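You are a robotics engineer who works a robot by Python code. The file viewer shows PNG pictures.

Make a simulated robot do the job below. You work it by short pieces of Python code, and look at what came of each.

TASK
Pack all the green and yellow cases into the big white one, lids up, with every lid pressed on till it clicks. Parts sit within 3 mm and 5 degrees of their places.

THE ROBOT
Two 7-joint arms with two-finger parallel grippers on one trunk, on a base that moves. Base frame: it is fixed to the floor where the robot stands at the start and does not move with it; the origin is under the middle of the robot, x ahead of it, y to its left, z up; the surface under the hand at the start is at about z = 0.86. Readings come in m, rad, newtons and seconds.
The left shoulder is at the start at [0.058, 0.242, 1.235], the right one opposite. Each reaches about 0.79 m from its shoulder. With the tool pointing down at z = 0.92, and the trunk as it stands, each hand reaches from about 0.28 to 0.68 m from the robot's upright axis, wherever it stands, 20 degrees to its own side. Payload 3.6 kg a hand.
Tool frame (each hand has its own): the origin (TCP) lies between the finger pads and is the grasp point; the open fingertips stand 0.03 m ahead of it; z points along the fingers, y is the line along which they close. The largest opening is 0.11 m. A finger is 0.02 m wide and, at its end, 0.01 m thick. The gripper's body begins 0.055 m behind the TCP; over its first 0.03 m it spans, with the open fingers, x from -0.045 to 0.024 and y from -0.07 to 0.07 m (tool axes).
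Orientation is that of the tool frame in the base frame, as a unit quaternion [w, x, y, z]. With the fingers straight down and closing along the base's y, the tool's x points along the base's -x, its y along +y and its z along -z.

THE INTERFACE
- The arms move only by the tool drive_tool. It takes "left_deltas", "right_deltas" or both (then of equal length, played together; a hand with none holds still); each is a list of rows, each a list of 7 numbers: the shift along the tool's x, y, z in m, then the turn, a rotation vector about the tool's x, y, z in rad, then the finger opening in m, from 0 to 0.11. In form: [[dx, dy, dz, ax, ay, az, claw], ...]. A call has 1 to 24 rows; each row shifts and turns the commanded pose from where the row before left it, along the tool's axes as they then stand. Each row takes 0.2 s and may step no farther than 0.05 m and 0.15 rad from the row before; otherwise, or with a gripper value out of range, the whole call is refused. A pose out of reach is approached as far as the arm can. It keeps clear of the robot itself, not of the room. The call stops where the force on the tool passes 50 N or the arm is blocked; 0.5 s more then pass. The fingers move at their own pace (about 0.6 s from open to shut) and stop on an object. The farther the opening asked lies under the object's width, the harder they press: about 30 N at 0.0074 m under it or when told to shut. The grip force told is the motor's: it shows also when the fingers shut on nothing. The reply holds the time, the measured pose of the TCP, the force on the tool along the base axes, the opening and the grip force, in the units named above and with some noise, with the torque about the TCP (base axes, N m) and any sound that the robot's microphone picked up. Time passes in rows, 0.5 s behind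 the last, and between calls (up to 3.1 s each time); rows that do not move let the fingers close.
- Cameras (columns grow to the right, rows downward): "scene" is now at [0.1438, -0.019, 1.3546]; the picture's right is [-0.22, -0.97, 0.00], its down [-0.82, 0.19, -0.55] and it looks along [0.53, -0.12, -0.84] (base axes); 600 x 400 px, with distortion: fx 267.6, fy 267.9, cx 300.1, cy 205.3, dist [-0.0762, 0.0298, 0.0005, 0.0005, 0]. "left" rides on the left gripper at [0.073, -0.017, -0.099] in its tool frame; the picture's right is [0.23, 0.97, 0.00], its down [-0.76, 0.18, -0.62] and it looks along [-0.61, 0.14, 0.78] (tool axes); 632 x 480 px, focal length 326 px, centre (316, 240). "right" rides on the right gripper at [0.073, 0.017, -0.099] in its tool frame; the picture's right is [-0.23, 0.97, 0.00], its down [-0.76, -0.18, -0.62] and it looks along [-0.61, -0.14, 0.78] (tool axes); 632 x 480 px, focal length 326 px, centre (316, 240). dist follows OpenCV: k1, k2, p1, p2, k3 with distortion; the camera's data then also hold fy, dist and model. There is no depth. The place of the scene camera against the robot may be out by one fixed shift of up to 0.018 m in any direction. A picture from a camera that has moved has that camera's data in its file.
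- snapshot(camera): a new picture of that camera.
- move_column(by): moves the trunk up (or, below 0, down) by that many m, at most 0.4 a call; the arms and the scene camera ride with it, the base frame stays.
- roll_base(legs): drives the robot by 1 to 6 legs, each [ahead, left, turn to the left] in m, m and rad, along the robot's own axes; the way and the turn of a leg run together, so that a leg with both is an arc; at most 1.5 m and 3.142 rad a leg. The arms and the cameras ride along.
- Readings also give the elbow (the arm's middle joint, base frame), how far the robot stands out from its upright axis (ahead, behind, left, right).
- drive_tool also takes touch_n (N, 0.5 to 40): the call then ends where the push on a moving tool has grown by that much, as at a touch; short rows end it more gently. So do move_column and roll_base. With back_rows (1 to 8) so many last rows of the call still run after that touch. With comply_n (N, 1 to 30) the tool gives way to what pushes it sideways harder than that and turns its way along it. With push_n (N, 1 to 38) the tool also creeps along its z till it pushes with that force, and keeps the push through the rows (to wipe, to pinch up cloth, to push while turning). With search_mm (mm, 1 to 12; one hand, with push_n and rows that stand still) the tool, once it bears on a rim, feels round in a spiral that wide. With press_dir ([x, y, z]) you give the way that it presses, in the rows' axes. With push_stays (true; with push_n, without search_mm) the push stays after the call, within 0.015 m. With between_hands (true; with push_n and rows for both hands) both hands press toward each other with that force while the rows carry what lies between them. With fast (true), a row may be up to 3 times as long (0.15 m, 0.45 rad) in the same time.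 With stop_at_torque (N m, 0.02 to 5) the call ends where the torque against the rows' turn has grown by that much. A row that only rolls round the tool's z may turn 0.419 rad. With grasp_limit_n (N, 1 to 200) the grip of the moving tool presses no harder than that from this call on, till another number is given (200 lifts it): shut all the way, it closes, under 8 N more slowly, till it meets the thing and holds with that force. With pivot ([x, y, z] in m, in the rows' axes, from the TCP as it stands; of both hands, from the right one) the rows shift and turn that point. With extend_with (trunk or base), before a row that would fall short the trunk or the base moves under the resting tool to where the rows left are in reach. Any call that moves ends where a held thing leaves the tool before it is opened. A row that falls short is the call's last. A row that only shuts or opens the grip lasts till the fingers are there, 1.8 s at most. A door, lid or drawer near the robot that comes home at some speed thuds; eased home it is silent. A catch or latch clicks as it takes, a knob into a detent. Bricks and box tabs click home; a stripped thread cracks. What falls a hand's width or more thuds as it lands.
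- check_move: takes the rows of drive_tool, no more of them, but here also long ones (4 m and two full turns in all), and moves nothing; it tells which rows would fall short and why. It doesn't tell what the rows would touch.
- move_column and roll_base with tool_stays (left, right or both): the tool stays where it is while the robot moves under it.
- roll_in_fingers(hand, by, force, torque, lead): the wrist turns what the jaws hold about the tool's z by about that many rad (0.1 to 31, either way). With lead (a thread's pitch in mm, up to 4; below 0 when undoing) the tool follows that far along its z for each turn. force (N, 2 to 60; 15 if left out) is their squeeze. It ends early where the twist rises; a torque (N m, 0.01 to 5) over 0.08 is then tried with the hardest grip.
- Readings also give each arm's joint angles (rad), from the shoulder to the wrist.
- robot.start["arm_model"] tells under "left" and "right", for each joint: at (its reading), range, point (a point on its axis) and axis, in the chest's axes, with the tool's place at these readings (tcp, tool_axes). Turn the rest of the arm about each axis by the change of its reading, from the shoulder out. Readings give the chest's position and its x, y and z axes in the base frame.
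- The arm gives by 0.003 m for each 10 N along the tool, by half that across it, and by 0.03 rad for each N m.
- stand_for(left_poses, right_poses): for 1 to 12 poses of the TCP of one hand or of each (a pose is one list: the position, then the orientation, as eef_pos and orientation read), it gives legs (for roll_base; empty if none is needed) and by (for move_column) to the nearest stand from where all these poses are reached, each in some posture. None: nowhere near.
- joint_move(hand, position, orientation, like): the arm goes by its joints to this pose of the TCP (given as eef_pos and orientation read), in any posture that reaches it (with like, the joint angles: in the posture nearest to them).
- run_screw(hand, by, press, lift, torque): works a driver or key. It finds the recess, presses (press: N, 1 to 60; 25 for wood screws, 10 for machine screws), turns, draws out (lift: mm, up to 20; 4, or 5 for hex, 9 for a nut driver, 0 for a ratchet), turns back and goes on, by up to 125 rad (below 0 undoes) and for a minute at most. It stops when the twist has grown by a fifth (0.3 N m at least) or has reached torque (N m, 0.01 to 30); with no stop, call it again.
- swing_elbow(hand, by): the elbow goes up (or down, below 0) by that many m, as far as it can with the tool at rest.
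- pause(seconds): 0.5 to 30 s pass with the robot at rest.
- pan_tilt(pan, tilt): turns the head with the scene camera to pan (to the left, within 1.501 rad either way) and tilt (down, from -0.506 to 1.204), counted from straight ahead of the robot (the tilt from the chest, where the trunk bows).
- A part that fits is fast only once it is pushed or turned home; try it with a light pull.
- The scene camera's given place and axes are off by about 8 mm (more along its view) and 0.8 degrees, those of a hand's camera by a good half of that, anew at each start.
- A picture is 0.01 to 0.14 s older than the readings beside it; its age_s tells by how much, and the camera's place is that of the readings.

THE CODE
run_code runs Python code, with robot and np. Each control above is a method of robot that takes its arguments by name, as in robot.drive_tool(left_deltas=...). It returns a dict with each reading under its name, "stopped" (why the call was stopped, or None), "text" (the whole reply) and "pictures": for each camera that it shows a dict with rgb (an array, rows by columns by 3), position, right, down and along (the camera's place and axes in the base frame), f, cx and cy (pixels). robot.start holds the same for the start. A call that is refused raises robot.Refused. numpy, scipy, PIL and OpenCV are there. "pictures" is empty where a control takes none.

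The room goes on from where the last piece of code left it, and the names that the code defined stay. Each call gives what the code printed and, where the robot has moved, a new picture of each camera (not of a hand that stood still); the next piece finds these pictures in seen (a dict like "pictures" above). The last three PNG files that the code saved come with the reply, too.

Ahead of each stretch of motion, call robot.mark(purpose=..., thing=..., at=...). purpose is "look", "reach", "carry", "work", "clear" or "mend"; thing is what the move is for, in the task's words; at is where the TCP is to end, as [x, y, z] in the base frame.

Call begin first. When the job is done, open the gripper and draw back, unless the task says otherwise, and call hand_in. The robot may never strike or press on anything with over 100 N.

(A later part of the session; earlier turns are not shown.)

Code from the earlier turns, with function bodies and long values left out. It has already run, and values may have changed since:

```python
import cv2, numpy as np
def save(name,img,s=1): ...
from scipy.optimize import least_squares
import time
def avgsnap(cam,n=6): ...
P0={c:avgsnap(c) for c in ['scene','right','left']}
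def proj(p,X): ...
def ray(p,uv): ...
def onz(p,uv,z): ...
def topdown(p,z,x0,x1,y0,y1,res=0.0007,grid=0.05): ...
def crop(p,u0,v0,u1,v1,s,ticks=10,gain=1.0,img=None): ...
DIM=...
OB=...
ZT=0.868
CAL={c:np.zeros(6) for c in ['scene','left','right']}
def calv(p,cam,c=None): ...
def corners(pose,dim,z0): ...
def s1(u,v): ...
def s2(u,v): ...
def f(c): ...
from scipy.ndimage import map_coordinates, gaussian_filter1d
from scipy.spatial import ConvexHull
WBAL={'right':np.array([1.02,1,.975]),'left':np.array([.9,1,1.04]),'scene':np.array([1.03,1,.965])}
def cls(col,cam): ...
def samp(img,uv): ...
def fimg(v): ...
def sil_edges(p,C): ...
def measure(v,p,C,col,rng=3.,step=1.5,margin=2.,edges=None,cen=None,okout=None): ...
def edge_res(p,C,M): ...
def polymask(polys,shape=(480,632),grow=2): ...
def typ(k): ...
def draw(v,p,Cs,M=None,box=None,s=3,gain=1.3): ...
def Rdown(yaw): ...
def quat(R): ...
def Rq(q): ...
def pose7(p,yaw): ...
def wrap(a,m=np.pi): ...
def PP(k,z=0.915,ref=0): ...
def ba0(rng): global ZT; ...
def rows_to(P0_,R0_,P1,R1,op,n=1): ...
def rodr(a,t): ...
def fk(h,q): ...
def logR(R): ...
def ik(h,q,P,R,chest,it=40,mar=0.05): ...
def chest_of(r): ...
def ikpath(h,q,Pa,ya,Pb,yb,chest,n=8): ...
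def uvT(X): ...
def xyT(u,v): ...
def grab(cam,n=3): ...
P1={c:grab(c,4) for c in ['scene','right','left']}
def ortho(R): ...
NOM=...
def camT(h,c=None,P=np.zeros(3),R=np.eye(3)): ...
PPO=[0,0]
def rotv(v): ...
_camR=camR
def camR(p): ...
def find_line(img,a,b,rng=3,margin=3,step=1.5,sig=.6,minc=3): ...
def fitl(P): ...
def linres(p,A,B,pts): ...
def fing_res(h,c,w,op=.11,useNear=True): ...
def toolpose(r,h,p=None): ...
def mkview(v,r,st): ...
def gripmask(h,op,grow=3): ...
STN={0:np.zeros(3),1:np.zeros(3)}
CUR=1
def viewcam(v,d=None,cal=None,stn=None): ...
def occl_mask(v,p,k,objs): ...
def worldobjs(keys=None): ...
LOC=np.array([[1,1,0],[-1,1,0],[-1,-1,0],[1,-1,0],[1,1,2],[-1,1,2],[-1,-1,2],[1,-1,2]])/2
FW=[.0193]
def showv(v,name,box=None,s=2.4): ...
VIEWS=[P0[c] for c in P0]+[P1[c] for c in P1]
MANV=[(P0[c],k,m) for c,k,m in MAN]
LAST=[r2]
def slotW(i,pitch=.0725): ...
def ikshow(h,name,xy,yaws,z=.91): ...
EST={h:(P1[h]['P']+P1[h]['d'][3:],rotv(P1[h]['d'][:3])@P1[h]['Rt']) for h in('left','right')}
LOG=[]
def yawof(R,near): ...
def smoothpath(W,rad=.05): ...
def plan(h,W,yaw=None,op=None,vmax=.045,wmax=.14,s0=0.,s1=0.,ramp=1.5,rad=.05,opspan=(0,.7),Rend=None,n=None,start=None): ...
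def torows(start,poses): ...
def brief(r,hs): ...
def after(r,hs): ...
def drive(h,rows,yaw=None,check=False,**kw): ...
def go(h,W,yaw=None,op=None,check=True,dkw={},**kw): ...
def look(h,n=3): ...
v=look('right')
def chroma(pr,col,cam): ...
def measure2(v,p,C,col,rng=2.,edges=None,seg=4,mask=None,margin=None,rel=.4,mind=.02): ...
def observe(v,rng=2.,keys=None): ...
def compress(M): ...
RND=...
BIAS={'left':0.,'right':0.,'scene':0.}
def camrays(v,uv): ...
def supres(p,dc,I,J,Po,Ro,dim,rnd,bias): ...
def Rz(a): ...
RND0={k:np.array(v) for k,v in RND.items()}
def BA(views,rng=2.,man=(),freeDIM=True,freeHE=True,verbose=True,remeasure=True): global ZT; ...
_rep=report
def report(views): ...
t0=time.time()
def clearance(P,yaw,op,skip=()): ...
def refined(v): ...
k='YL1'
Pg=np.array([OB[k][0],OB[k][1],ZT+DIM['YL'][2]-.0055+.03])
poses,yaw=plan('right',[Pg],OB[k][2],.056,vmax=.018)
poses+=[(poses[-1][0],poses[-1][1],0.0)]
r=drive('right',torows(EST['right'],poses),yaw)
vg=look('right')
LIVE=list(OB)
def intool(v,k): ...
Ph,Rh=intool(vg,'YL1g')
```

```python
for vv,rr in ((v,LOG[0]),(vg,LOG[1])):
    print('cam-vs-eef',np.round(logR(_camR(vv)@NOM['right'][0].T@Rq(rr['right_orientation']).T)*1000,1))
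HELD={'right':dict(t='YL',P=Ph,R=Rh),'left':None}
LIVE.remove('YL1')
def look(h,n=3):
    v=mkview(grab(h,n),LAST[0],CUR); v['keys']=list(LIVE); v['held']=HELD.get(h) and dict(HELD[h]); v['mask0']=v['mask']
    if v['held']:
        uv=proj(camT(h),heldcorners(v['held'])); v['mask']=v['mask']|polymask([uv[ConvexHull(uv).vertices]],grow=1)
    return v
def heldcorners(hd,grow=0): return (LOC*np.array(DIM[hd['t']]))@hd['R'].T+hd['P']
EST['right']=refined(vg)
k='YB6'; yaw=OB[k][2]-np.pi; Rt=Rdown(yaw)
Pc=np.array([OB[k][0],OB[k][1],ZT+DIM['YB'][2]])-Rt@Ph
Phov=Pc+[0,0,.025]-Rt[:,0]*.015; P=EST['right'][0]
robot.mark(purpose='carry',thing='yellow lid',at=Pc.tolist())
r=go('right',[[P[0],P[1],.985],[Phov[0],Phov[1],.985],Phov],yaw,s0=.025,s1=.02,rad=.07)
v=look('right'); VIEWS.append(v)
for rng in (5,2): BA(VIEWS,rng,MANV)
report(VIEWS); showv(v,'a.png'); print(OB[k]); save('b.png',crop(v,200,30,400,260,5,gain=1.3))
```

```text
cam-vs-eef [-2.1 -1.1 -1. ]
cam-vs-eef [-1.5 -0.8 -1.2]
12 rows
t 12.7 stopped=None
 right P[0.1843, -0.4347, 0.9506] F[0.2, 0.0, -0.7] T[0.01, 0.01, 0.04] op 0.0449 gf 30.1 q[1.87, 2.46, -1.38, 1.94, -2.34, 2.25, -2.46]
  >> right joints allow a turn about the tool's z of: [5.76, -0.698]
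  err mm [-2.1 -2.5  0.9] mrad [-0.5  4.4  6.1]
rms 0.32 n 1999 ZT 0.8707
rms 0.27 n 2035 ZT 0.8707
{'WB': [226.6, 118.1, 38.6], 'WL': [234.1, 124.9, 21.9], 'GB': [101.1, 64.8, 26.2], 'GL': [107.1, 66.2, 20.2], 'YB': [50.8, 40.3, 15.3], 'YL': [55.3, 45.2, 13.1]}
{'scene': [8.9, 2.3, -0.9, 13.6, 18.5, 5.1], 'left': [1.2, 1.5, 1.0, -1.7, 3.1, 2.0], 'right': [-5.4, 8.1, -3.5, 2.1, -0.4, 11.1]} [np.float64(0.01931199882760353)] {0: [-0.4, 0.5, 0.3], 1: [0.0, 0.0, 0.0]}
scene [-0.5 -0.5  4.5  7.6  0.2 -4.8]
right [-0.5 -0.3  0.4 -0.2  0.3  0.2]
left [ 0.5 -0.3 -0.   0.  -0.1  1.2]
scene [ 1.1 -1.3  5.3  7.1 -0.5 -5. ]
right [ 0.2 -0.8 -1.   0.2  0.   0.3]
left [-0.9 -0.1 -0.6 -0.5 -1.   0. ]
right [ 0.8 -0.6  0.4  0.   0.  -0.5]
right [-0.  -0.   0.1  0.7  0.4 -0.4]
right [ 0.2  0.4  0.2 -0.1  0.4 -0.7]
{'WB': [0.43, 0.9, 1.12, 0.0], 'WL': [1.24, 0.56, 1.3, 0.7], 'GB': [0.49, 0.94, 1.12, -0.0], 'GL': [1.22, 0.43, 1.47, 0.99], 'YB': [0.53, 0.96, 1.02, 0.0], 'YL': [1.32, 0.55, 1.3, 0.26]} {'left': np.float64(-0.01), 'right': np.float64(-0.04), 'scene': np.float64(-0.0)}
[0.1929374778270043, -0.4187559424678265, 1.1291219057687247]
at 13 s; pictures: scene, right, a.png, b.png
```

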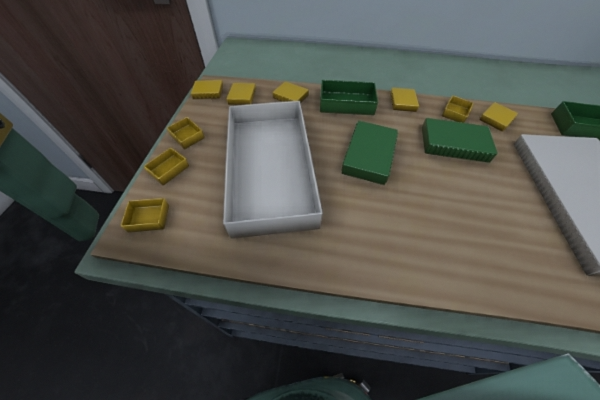

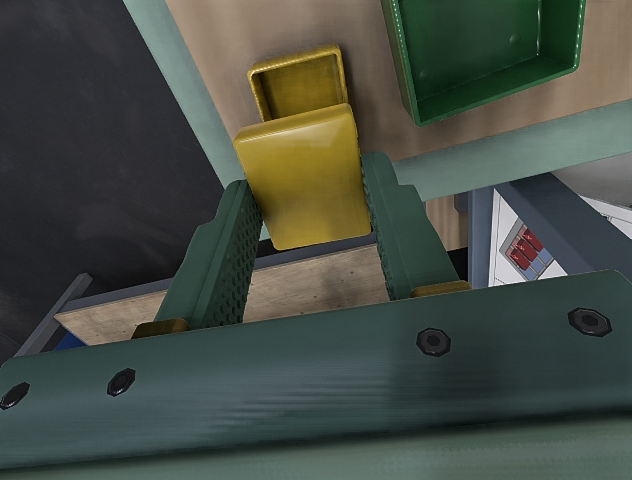

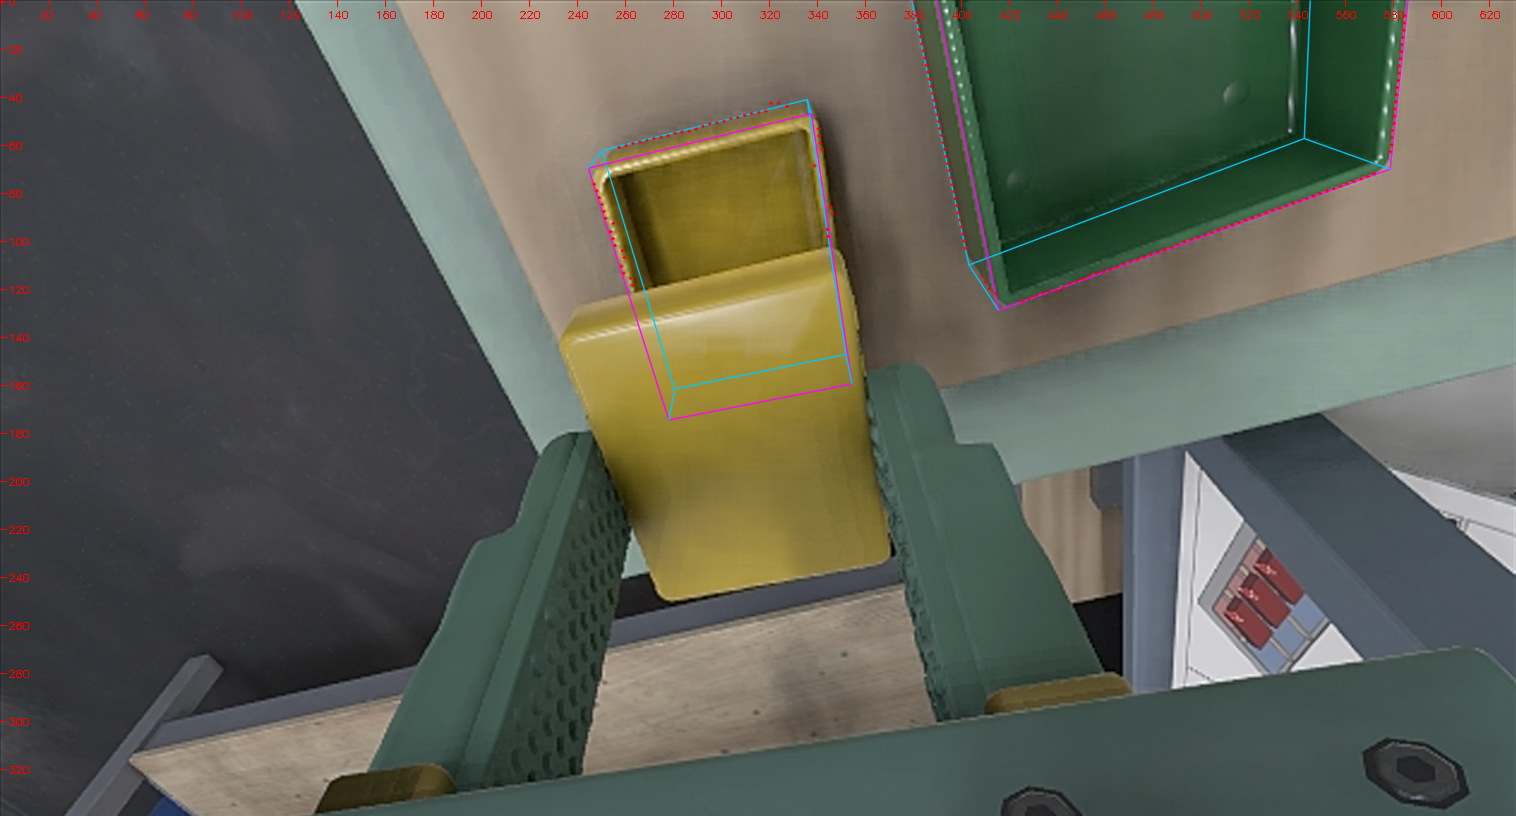

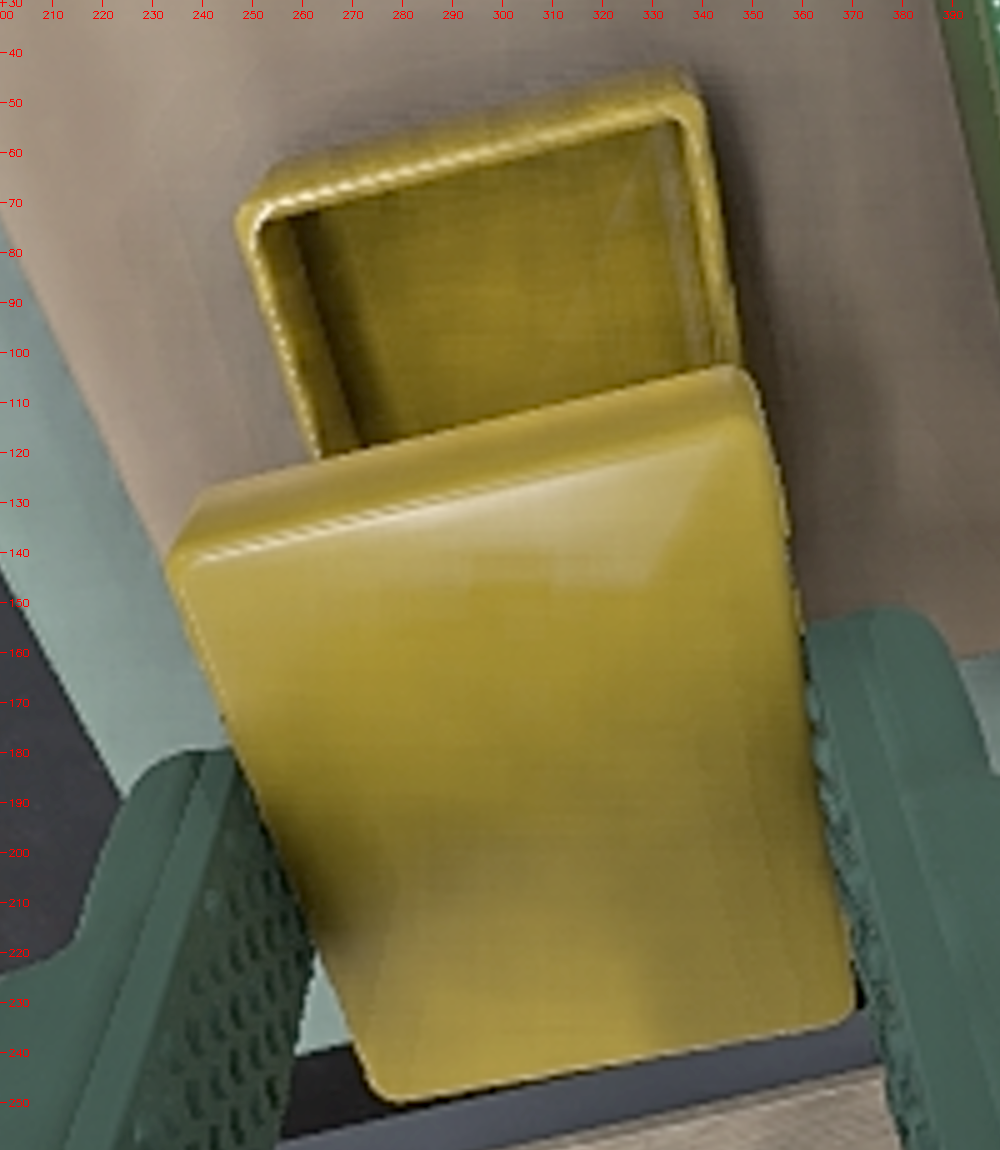

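```python
save('a.png',crop(v,370,0,600,140,6,gain=1.5))
save('b.png',crop(v,235,30,365,130,10,gain=1.1))
```

```text
at 13 s; pictures: a.png, b.png
```

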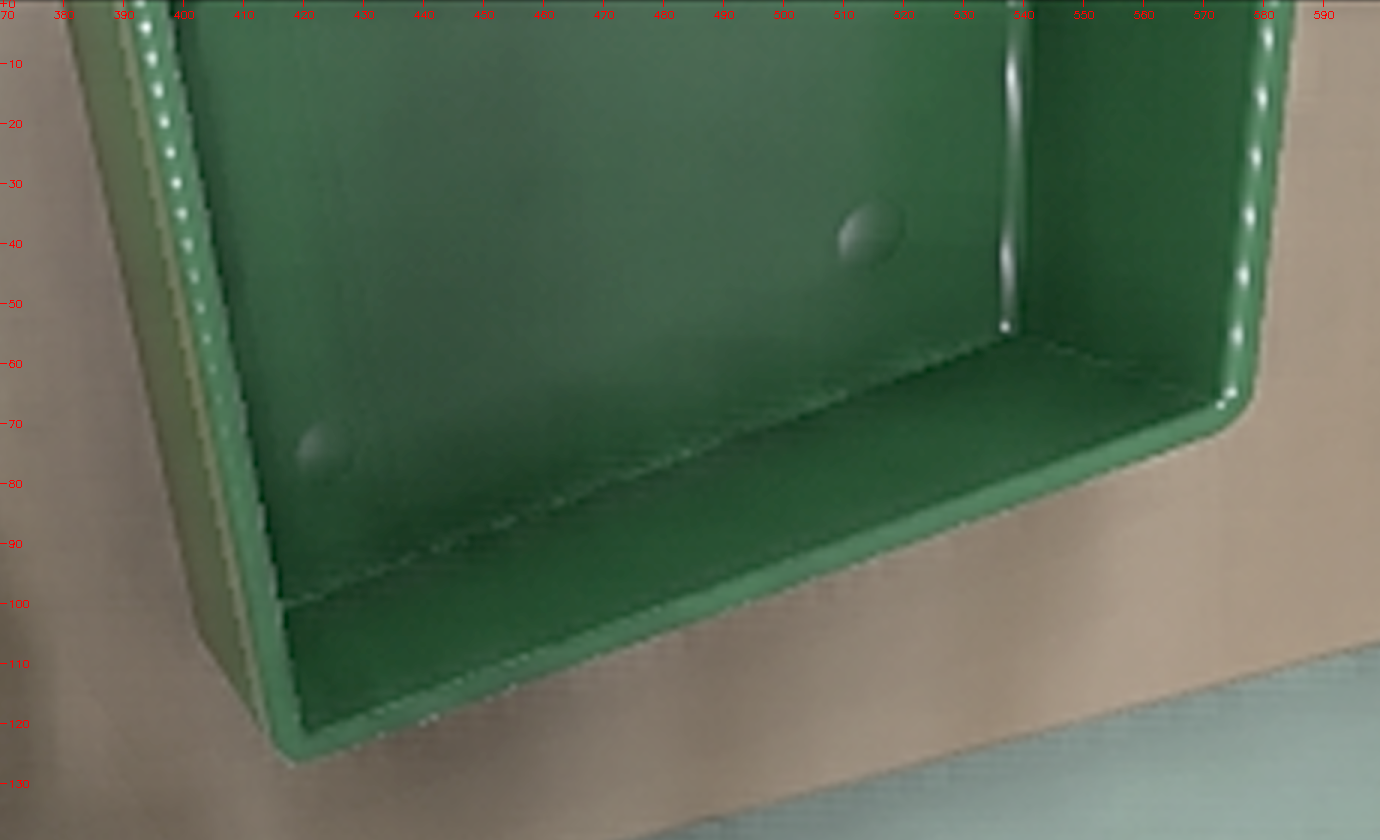

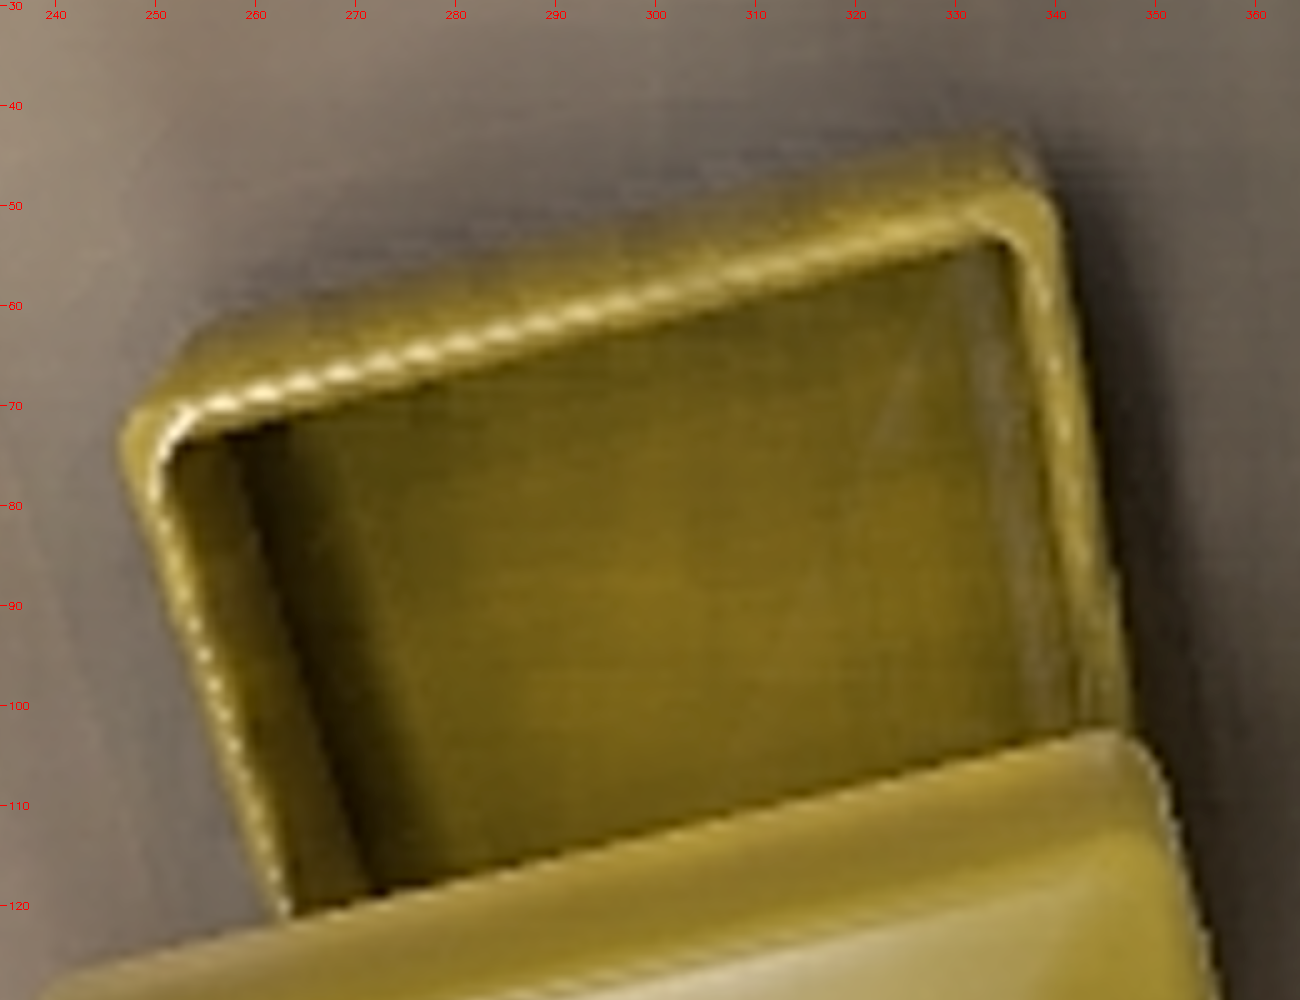

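```python
import inspect
LOC12=np.r_[LOC,LOC[4:]]; INS=np.r_[np.zeros((8,3)),-np.sign(LOC[4:])*[1,1,0]]
for t,w in dict(WB=.0022,WL=0,GB=.002,GL=0,YB=.0018,YL=0).items():
    RND[t]=list(RND[t][:4])+[w]; RND0[t]=np.r_[RND0[t][:4],w]
def supres(p,dc,I,J,Po,Ro,dim,rnd,bias):
    d=np.einsum('nji,nj->ni',Ro,dc@p['R'].T); c=np.einsum('nji,nj->ni',Ro,p['position']-Po)
    A=LOC12[I]*dim+INS[I]*rnd[:,4:5]; B=LOC12[J]*dim+INS[J]*rnd[:,4:5]; t=B-A; t/=np.linalg.norm(t,axis=1)[:,None]
    n=np.cross(d,t); n/=np.linalg.norm(n,axis=1)[:,None]
    o=(A+B)/2; o[:,2]-=dim[:,2]/2; inn=I>=8; o[inn]*=[-1,-1,0]; n*=np.sign((n*o).sum(1))[:,None]
    top=(I>=4)&(J>=4); bot=(I<4)&(J<4); r=np.where(top,rnd[:,0],np.where(bot,rnd[:,1],rnd[:,2]))
    dist=((c-A)*n).sum(1)+r*(np.abs(n).sum(1)-1)
    lng=np.abs(t[:,0])>.9
    dist-=np.where(lng&bot,rnd[:,3]*np.abs(n[:,1]),0)
    w=A-c; dt=(d*t).sum(1); rg=((w*d).sum(1)-(w*t).sum(1)*dt)/(1-dt*dt)
    wt=np.where(lng&(rnd[:,3]!=0)&(bot|(np.abs(n[:,2])<.35)),.4,1)
    return (dist/rg*p['f']/dc[:,2]-bias)*wt
def measure_inner(v,p,C,wall,rng,mask,seg=4):
    img=fimg(v); H,W=img.shape[:2]; T=C[4:]; cen=T.mean(0); ex=(T[0]-T[1]);ex/=np.linalg.norm(ex); ey=(T[0]-T[3]);ey/=np.linalg.norm(ey)
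    Ti=T+wall*(INS[8:,0:1]*ex+INS[8:,1:2]*ey); pxmm=p['f']/np.linalg.norm(cen-p['position'])/1000; out=[]
    if pxmm*wall*1000<2.2: return out
    uv=proj(p,Ti); uc=uv.mean(0)
    for i in range(4):
        j=(i+1)%4; mid=(Ti[i]+Ti[j])/2
        if (p['position']-mid)@(mid-cen)<=0: continue
        a,b=uv[i],uv[j]; L=np.linalg.norm(b-a); mg=3*pxmm
        if L<2*mg+seg: continue
        t=(b-a)/L; n=np.array([t[1],-t[0]]); n*=np.sign(n@(uc-(a+b)/2))
        ss=np.arange(mg+seg/2,L-mg-seg/2,seg*.75); ds=np.arange(-rng-3,rng+3.01,.25); pts=a+ss[:,None,None]*t+ds[None,:,None]*n
        pts=pts[(pts[...,0].min(1)>3)&(pts[...,0].max(1)<W-4)&(pts[...,1].min(1)>3)&(pts[...,1].max(1)<H-4)]
        if not len(pts): continue
        pts=pts[~mask[np.round(pts[:,4:-4,1]).astype(int),np.round(pts[:,4:-4,0]).astype(int)].any(1)]
        if not len(pts): continue
        pr=np.mean([samp(img,pts+o*t) for o in np.linspace(-seg/2,seg/2,5)],0)[...,:2].mean(-1)
        g=-gaussian_filter1d(pr,2,axis=1,order=1)*4
        for k in range(len(pts)):
            gk=g[k]; pk=[q for q in range(11,len(ds)-11) if gk[q]>gk[q-1] and gk[q]>=gk[q+1] and gk[q]>5]
            if not pk: continue
            gm=max(gk[q] for q in pk); q=max(q for q in pk if gk[q]>=.45*gm)
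            den=gk[q-1]-2*gk[q]+gk[q+1]; e=pts[k,q]+.25*n*.5*(gk[q-1]-gk[q+1])/den
            out.append((8+i,8+j,e[0],e[1],min(1,gk[q]/15)))
    return out
def observe(v,rng=2.,keys=None):
    p=viewcam(v); objs=worldobjs(v['keys']); out={}; H,W=v['rgb'].shape[:2]
    for k in (keys or v['keys']):
        C=objs[k]
        if ((C-p['position'])@p['along']).min()<.03: continue
        uv=proj(p,C)
        if uv[:,0].max()<0 or uv[:,0].min()>W or uv[:,1].max()<0 or uv[:,1].min()>H: continue
        m=occl_mask(v,p,k,objs); M=measure2(v,p,C,k[0],rng=rng,mask=m,rel=.6)
        if k[1]=='B': M+=measure_inner(v,p,C,RND[typ(k)][4],rng,m)
        if len(M)>2:
            c=compress(M)
            if c: out[k]=(np.array(M),np.array(c))
    v['obs']=out; return out
def BA(views,rng=2.,man=(),freeDIM=True,freeHE=True,verbose=True,remeasure=True):
    global ZT
    if remeasure:
        for v in (views if remeasure is True else remeasure): observe(v,rng)
    ks=list(OB); ts=list(DIM); ti=np.array([ts.index(typ(k)) for k in ks]); sts=[s for s in STN if s!=CUR]
    E=[np.concatenate([np.c_[np.full(len(c),ks.index(k)),c] for k,(M,c) in v['obs'].items()]) if v['obs'] else np.zeros((0,6)) for v in views]
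    DC=[camrays(v,e[:,3:5]) if len(e) else None for v,e in zip(views,E)]
    x0=np.r_[np.ravel([OB[k] for k in ks]),np.ravel([list(DIM[t])+list(RND[t]) for t in ts]),CAL['left'],CAL['right'],ZT,FW[0],[BIAS[c]/1000 for c in BIAS],np.ravel([STN[s] for s in sts]),np.ravel([v['d'] for v in views])]
    no=3*len(ks); nd=8*len(ts); r0=np.array([RND0[t] for t in ts]); ng=len(x0)-6*len(views)
    def un(x):
        o=x[:no].reshape(-1,3); d=x[no:no+nd].reshape(-1,8).copy(); d[:,6:]*=r0[:,3:]!=0; x=x[no+nd:]
        st=dict(zip(sts,x[17:17+3*len(sts)].reshape(-1,3))); st[CUR]=np.zeros(3)
        return o,d,{'left':x[:6],'right':x[6:12]},x[12],x[13],dict(zip(BIAS,x[14:17]*1000)),st,x[17+3*len(sts):].reshape(-1,6)
    def f(x,parts=False):
        o,d,ca,z,w,bi,st,dd=un(x); Ro=Rz(o[:,2]); Po=np.c_[o[:,:2],np.full(len(o),z)]; out=[]
        for v,e,dc,dv in zip(views,E,DC,dd):
            p=viewcam(v,dv,ca,st); oi=e[:,0].astype(int); r=[np.zeros(0)]
            if len(e): r.append(supres(p,dc,e[:,1].astype(int),e[:,2].astype(int),Po[oi],Ro[oi],d[ti[oi],:3],d[ti[oi],3:],bi[v['cam']])*e[:,5]*(.4 if v['cam']=='scene' else 1))
            for vv,k,m in man:
                if vv is v: r.append((proj(p,corners(o[ks.index(k)],d[ts.index(typ(k))],z)[list(m)])-np.array(list(m.values()))).ravel()/1.2)
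            r=np.concatenate(r); r=r/(1+(r/1.2)**2)**.35
            out.append(np.r_[r,dv/(np.array([.01]*3+[.01]*3) if v['cam']=='scene' else np.array([.0014]*3+[.0007]*3))])
        pr=[]
        for h in ca: pr+=[fing_res(h,ca[h],w)*1.5,ca[h]/np.array([.006]*3+[.004,.004,.008])]
        pr+=[st[s]/.001 for s in sts]+[(x[:no]-x0[:no])/.05,(x[no:no+nd].reshape(-1,8)[:,3:]-r0).ravel()/.0003,np.array(list(bi.values()))/.15]
        if not freeDIM: pr.append((x[no:no+nd]-x0[no:no+nd])/1e-5)
        if not freeHE: pr.append((x[no+nd:no+nd+12]-x0[no+nd:no+nd+12])/1e-5)
        out.append(np.concatenate(pr))
        return out if parts else np.concatenate(out)
    ln=np.r_[0,np.cumsum([len(a) for a in f(x0,True)])]
    def jac(x):
        f0=f(x); J=np.zeros((len(f0),len(x))); h=1e-6
        for i in range(ng):
            y=x.copy(); y[i]+=h; J[:,i]=(f(y)-f0)/h
        for c in range(6):
            y=x.copy(); y[ng+c::6]+=h; df=(f(y)-f0)/h
            for n in range(len(views)): J[ln[n]:ln[n+1],ng+6*n+c]=df[ln[n]:ln[n+1]]
        return J
    r=least_squares(f,x0,jac,x_scale=.001,max_nfev=8)
    o,d,ca,ZT,FW[0],bi,st,dd=un(r.x)
    for k,a in zip(ks,o): OB[k]=[float(b) for b in a]
    for k,a in zip(ts,d): DIM[k]=list(a[:3]); RND[k]=list(a[3:])
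    CAL.update(ca); STN.update(st); BIAS.update(bi)
    for v,a in zip(views,dd): v['d']=a
    if verbose: print('rms %.2f n %d ZT %.4f'%(np.sqrt(np.mean(r.fun**2)),len(r.fun),ZT))
    return r
def edgereport(v,keys=None):
    p=viewcam(v)
    for k,(M,c) in v['obs'].items():
        if keys and k not in keys: continue
        n=len(c); r=supres(p,camrays(v,c[:,2:4]),c[:,0].astype(int),c[:,1].astype(int),np.tile([*OB[k][:2],ZT],(n,1)),np.tile(Rz(OB[k][2]),(n,1,1)),np.tile(DIM[typ(k)],(n,1)),np.tile(RND[typ(k)],(n,1)),BIAS[v['cam']])
        print(k,' '.join('%d-%d:%.2f,%.2f(w%.1f)'%(c[i,0],c[i,1],r[i],r[i+1],c[i,4]) for i in range(0,n,2)))
for rng in (2.5,2): BA(VIEWS,rng,MANV)
report(VIEWS); showv(v,'a.png',(200,0,600,260),4); edgereport(v)
Ph,Rh=intool(vg,'YL1g'); HELD['right'].update(P=Ph,R=Rh); Pb,Rb=intool(v,'YB6'); print(Ph*1000,Pb*1000,logR(Rb@np.diag([1.,-1,-1]))*1000)
```

```text
rms 0.30 n 2043 ZT 0.8708
rms 0.28 n 2049 ZT 0.8708
{'WB': [226.6, 118.1, 38.8], 'WL': [234.1, 124.9, 21.9], 'GB': [100.7, 64.2, 27.0], 'GL': [107.1, 66.2, 20.2], 'YB': [49.3, 39.7, 16.5], 'YL': [55.3, 45.1, 13.2]}
{'scene': [8.9, 2.3, -0.9, 13.6, 18.5, 5.1], 'left': [1.3, 1.4, 1.0, -1.7, 3.1, 2.0], 'right': [-5.7, 8.6, -3.5, 2.0, -0.4, 11.1]} [np.float64(0.01931227012320807)] {0: [-0.4, 0.4, 0.3], 1: [0.0, 0.0, 0.0]}
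scene [-0.1 -1.   5.   7.5 -0.1 -5. ]
right [-0.2 -0.3  0.3 -0.3  0.2  0.2]
left [ 0.4 -0.3  0.   0.  -0.   1.2]
scene [ 1.  -2.1  5.3  6.9 -0.5 -5.2]
right [-0.  -0.5 -0.9  0.1  0.   0.4]
left [-0.9  0.1 -0.5 -0.4 -1.  -0.1]
right [ 0.5 -0.6  0.3  0.   0.1 -0.5]
right [-0.   0.1  0.   0.7  0.4 -0.3]
right [ 0.1  0.1  0.2 -0.1  0.5 -0.9]
{'WB': [0.44, 0.9, 1.12, -0.0, 2.2], 'WL': [1.24, 0.55, 1.3, 0.71, -0.0], 'GB': [0.46, 0.91, 1.16, 0.0, 2.31], 'GL': [1.22, 0.42, 1.47, 0.99, 0.0], 'YB': [0.56, 1.02, 0.97, 0.0, 1.95], 'YL': [1.32, 0.55, 1.3, 0.26, 0.0]} {'left': np.float64(-0.03), 'right': np.float64(-0.04), 'scene': np.float64(-0.02)}
GB3 6-5:0.03,0.03(w4.8) 5-1:-0.55,-0.80(w3.0) 8-9:0.07,-0.01(w4.6) 7-6:0.04,0.01(w4.5) 1-0:0.12,0.12(w5.3)
YB6 5-4:0.04,-0.05(w4.1) 0-3:0.01,-0.09(w2.2) 7-6:1.03,-0.08(w0.4) 11-8:-0.08,0.04(w4.2)
[-0.05625373 -0.31069358 38.82758479] [17.8066569   2.00435442 79.34094978] [-4.07496972  2.30471399  3.53984888]
at 13 s; pictures: a.png
```

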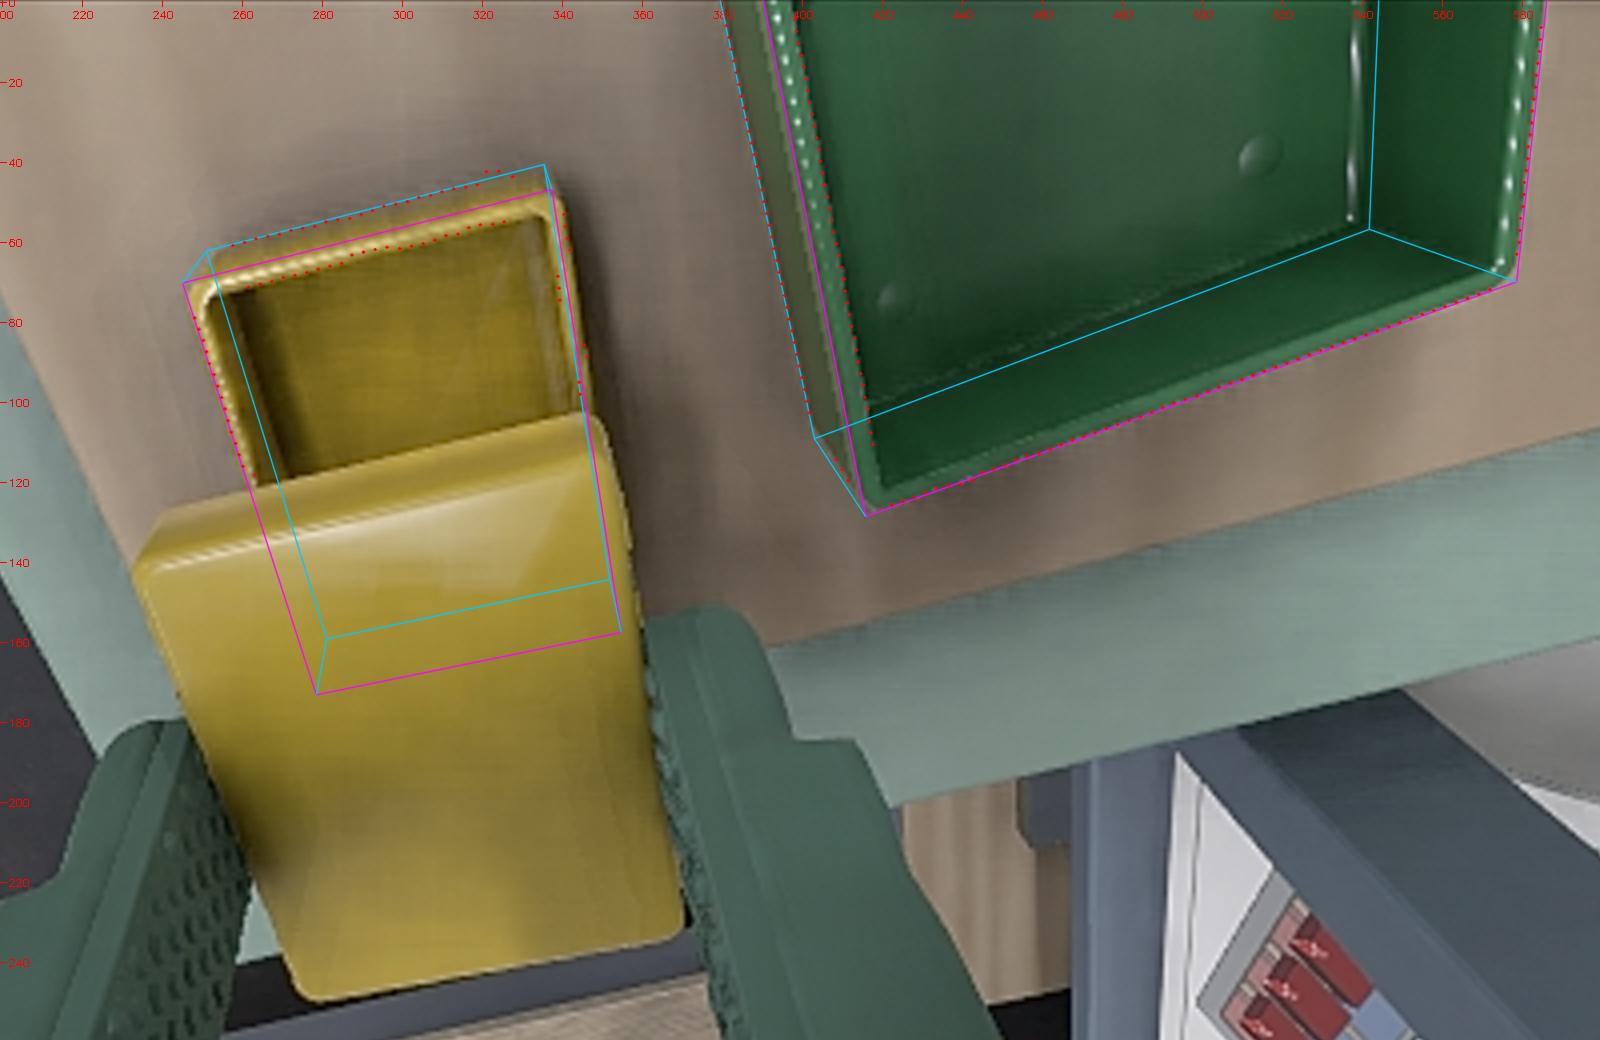

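```python
def ov(v,k,name=None,s=8,pad=8,gain=1.2):
    p=viewcam(v); C=corners(OB[k],DIM[typ(k)],ZT); uv=proj(p,C); b=(int(uv[:,0].min()-pad),int(uv[:,1].min()-pad),int(uv[:,0].max()+pad),int(uv[:,1].max()+pad))
    o=draw(v,p,[C],[v['obs'][k][0]] if k in v['obs'] else None,b,s,gain)
    if name: save(name,o)
    return o
ov(VIEWS[6],'YB4','a.png',9); ov(P1['left'],'YB1','b.png',14); ov(P1['right'],'YB1','c.png',11)
for vv in VIEWS: edgereport(vv,['YB1','YB2','YB3','YB4','YB5','YB6']) if vv['cam']!='scene' else None
```

```text
YB2 3-2:-0.35,-0.30(w4.5) 5-4:-0.01,-0.01(w3.5) 0-3:2.47,0.55(w0.8)
YB4 4-7:-0.06,-0.14(w3.8) 5-4:-0.51,-0.47(w3.8) 2-1:-0.10,-0.07(w3.6) 3-2:1.09,-0.13(w0.9)
YB5 1-0:0.06,0.01(w1.9) 7-6:-0.23,0.85(w1.5) 2-1:-0.03,-0.07(w4.2) 4-7:0.02,-0.10(w4.1)
YB1 1-0:0.02,0.06(w4.2) 7-6:-0.19,0.88(w3.3) 2-1:0.12,0.14(w0.7) 4-7:-0.17,-0.22(w3.8)
YB2 4-7:1.14,1.14(w3.2) 3-2:-0.04,-0.05(w4.1) 5-4:-0.26,-0.37(w4.1) 2-1:0.21,-1.76(w0.9)
YB3 1-0:-0.08,-0.88(w1.6) 2-1:0.01,0.01(w3.8)
YB4 3-2:0.33,-0.28(w2.0)
YB1 1-0:0.02,0.01(w4.3) 7-6:-0.19,1.01(w2.6) 2-1:0.00,-0.08(w4.7)
YB1 1-0:-0.02,-0.11(w4.5) 7-6:0.38,0.35(w1.2) 4-7:1.31,1.09(w3.8) 6-5:0.12,-0.06(w3.7)
YB2 3-2:0.04,0.03(w4.6) 2-1:0.05,0.13(w4.1)
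YB4 9-10:0.06,-0.02(w4.4) 6-2:0.04,-0.00(w3.5) 2-1:-0.02,0.03(w5.2) 1-5:0.92,0.02(w1.5) 5-4:1.79,1.82(w4.4) 4-7:1.42,-0.13(w2.2)
YB4 9-10:0.27,0.16(w2.4) 6-2:0.11,-0.05(w3.6) 2-1:0.01,0.07(w5.0)
YB6 5-4:0.04,-0.05(w4.1) 0-3:0.01,-0.09(w2.2) 7-6:1.03,-0.08(w0.4) 11-8:-0.08,0.04(w4.2)
at 13 s; pictures: a.png, b.png, c.png
```

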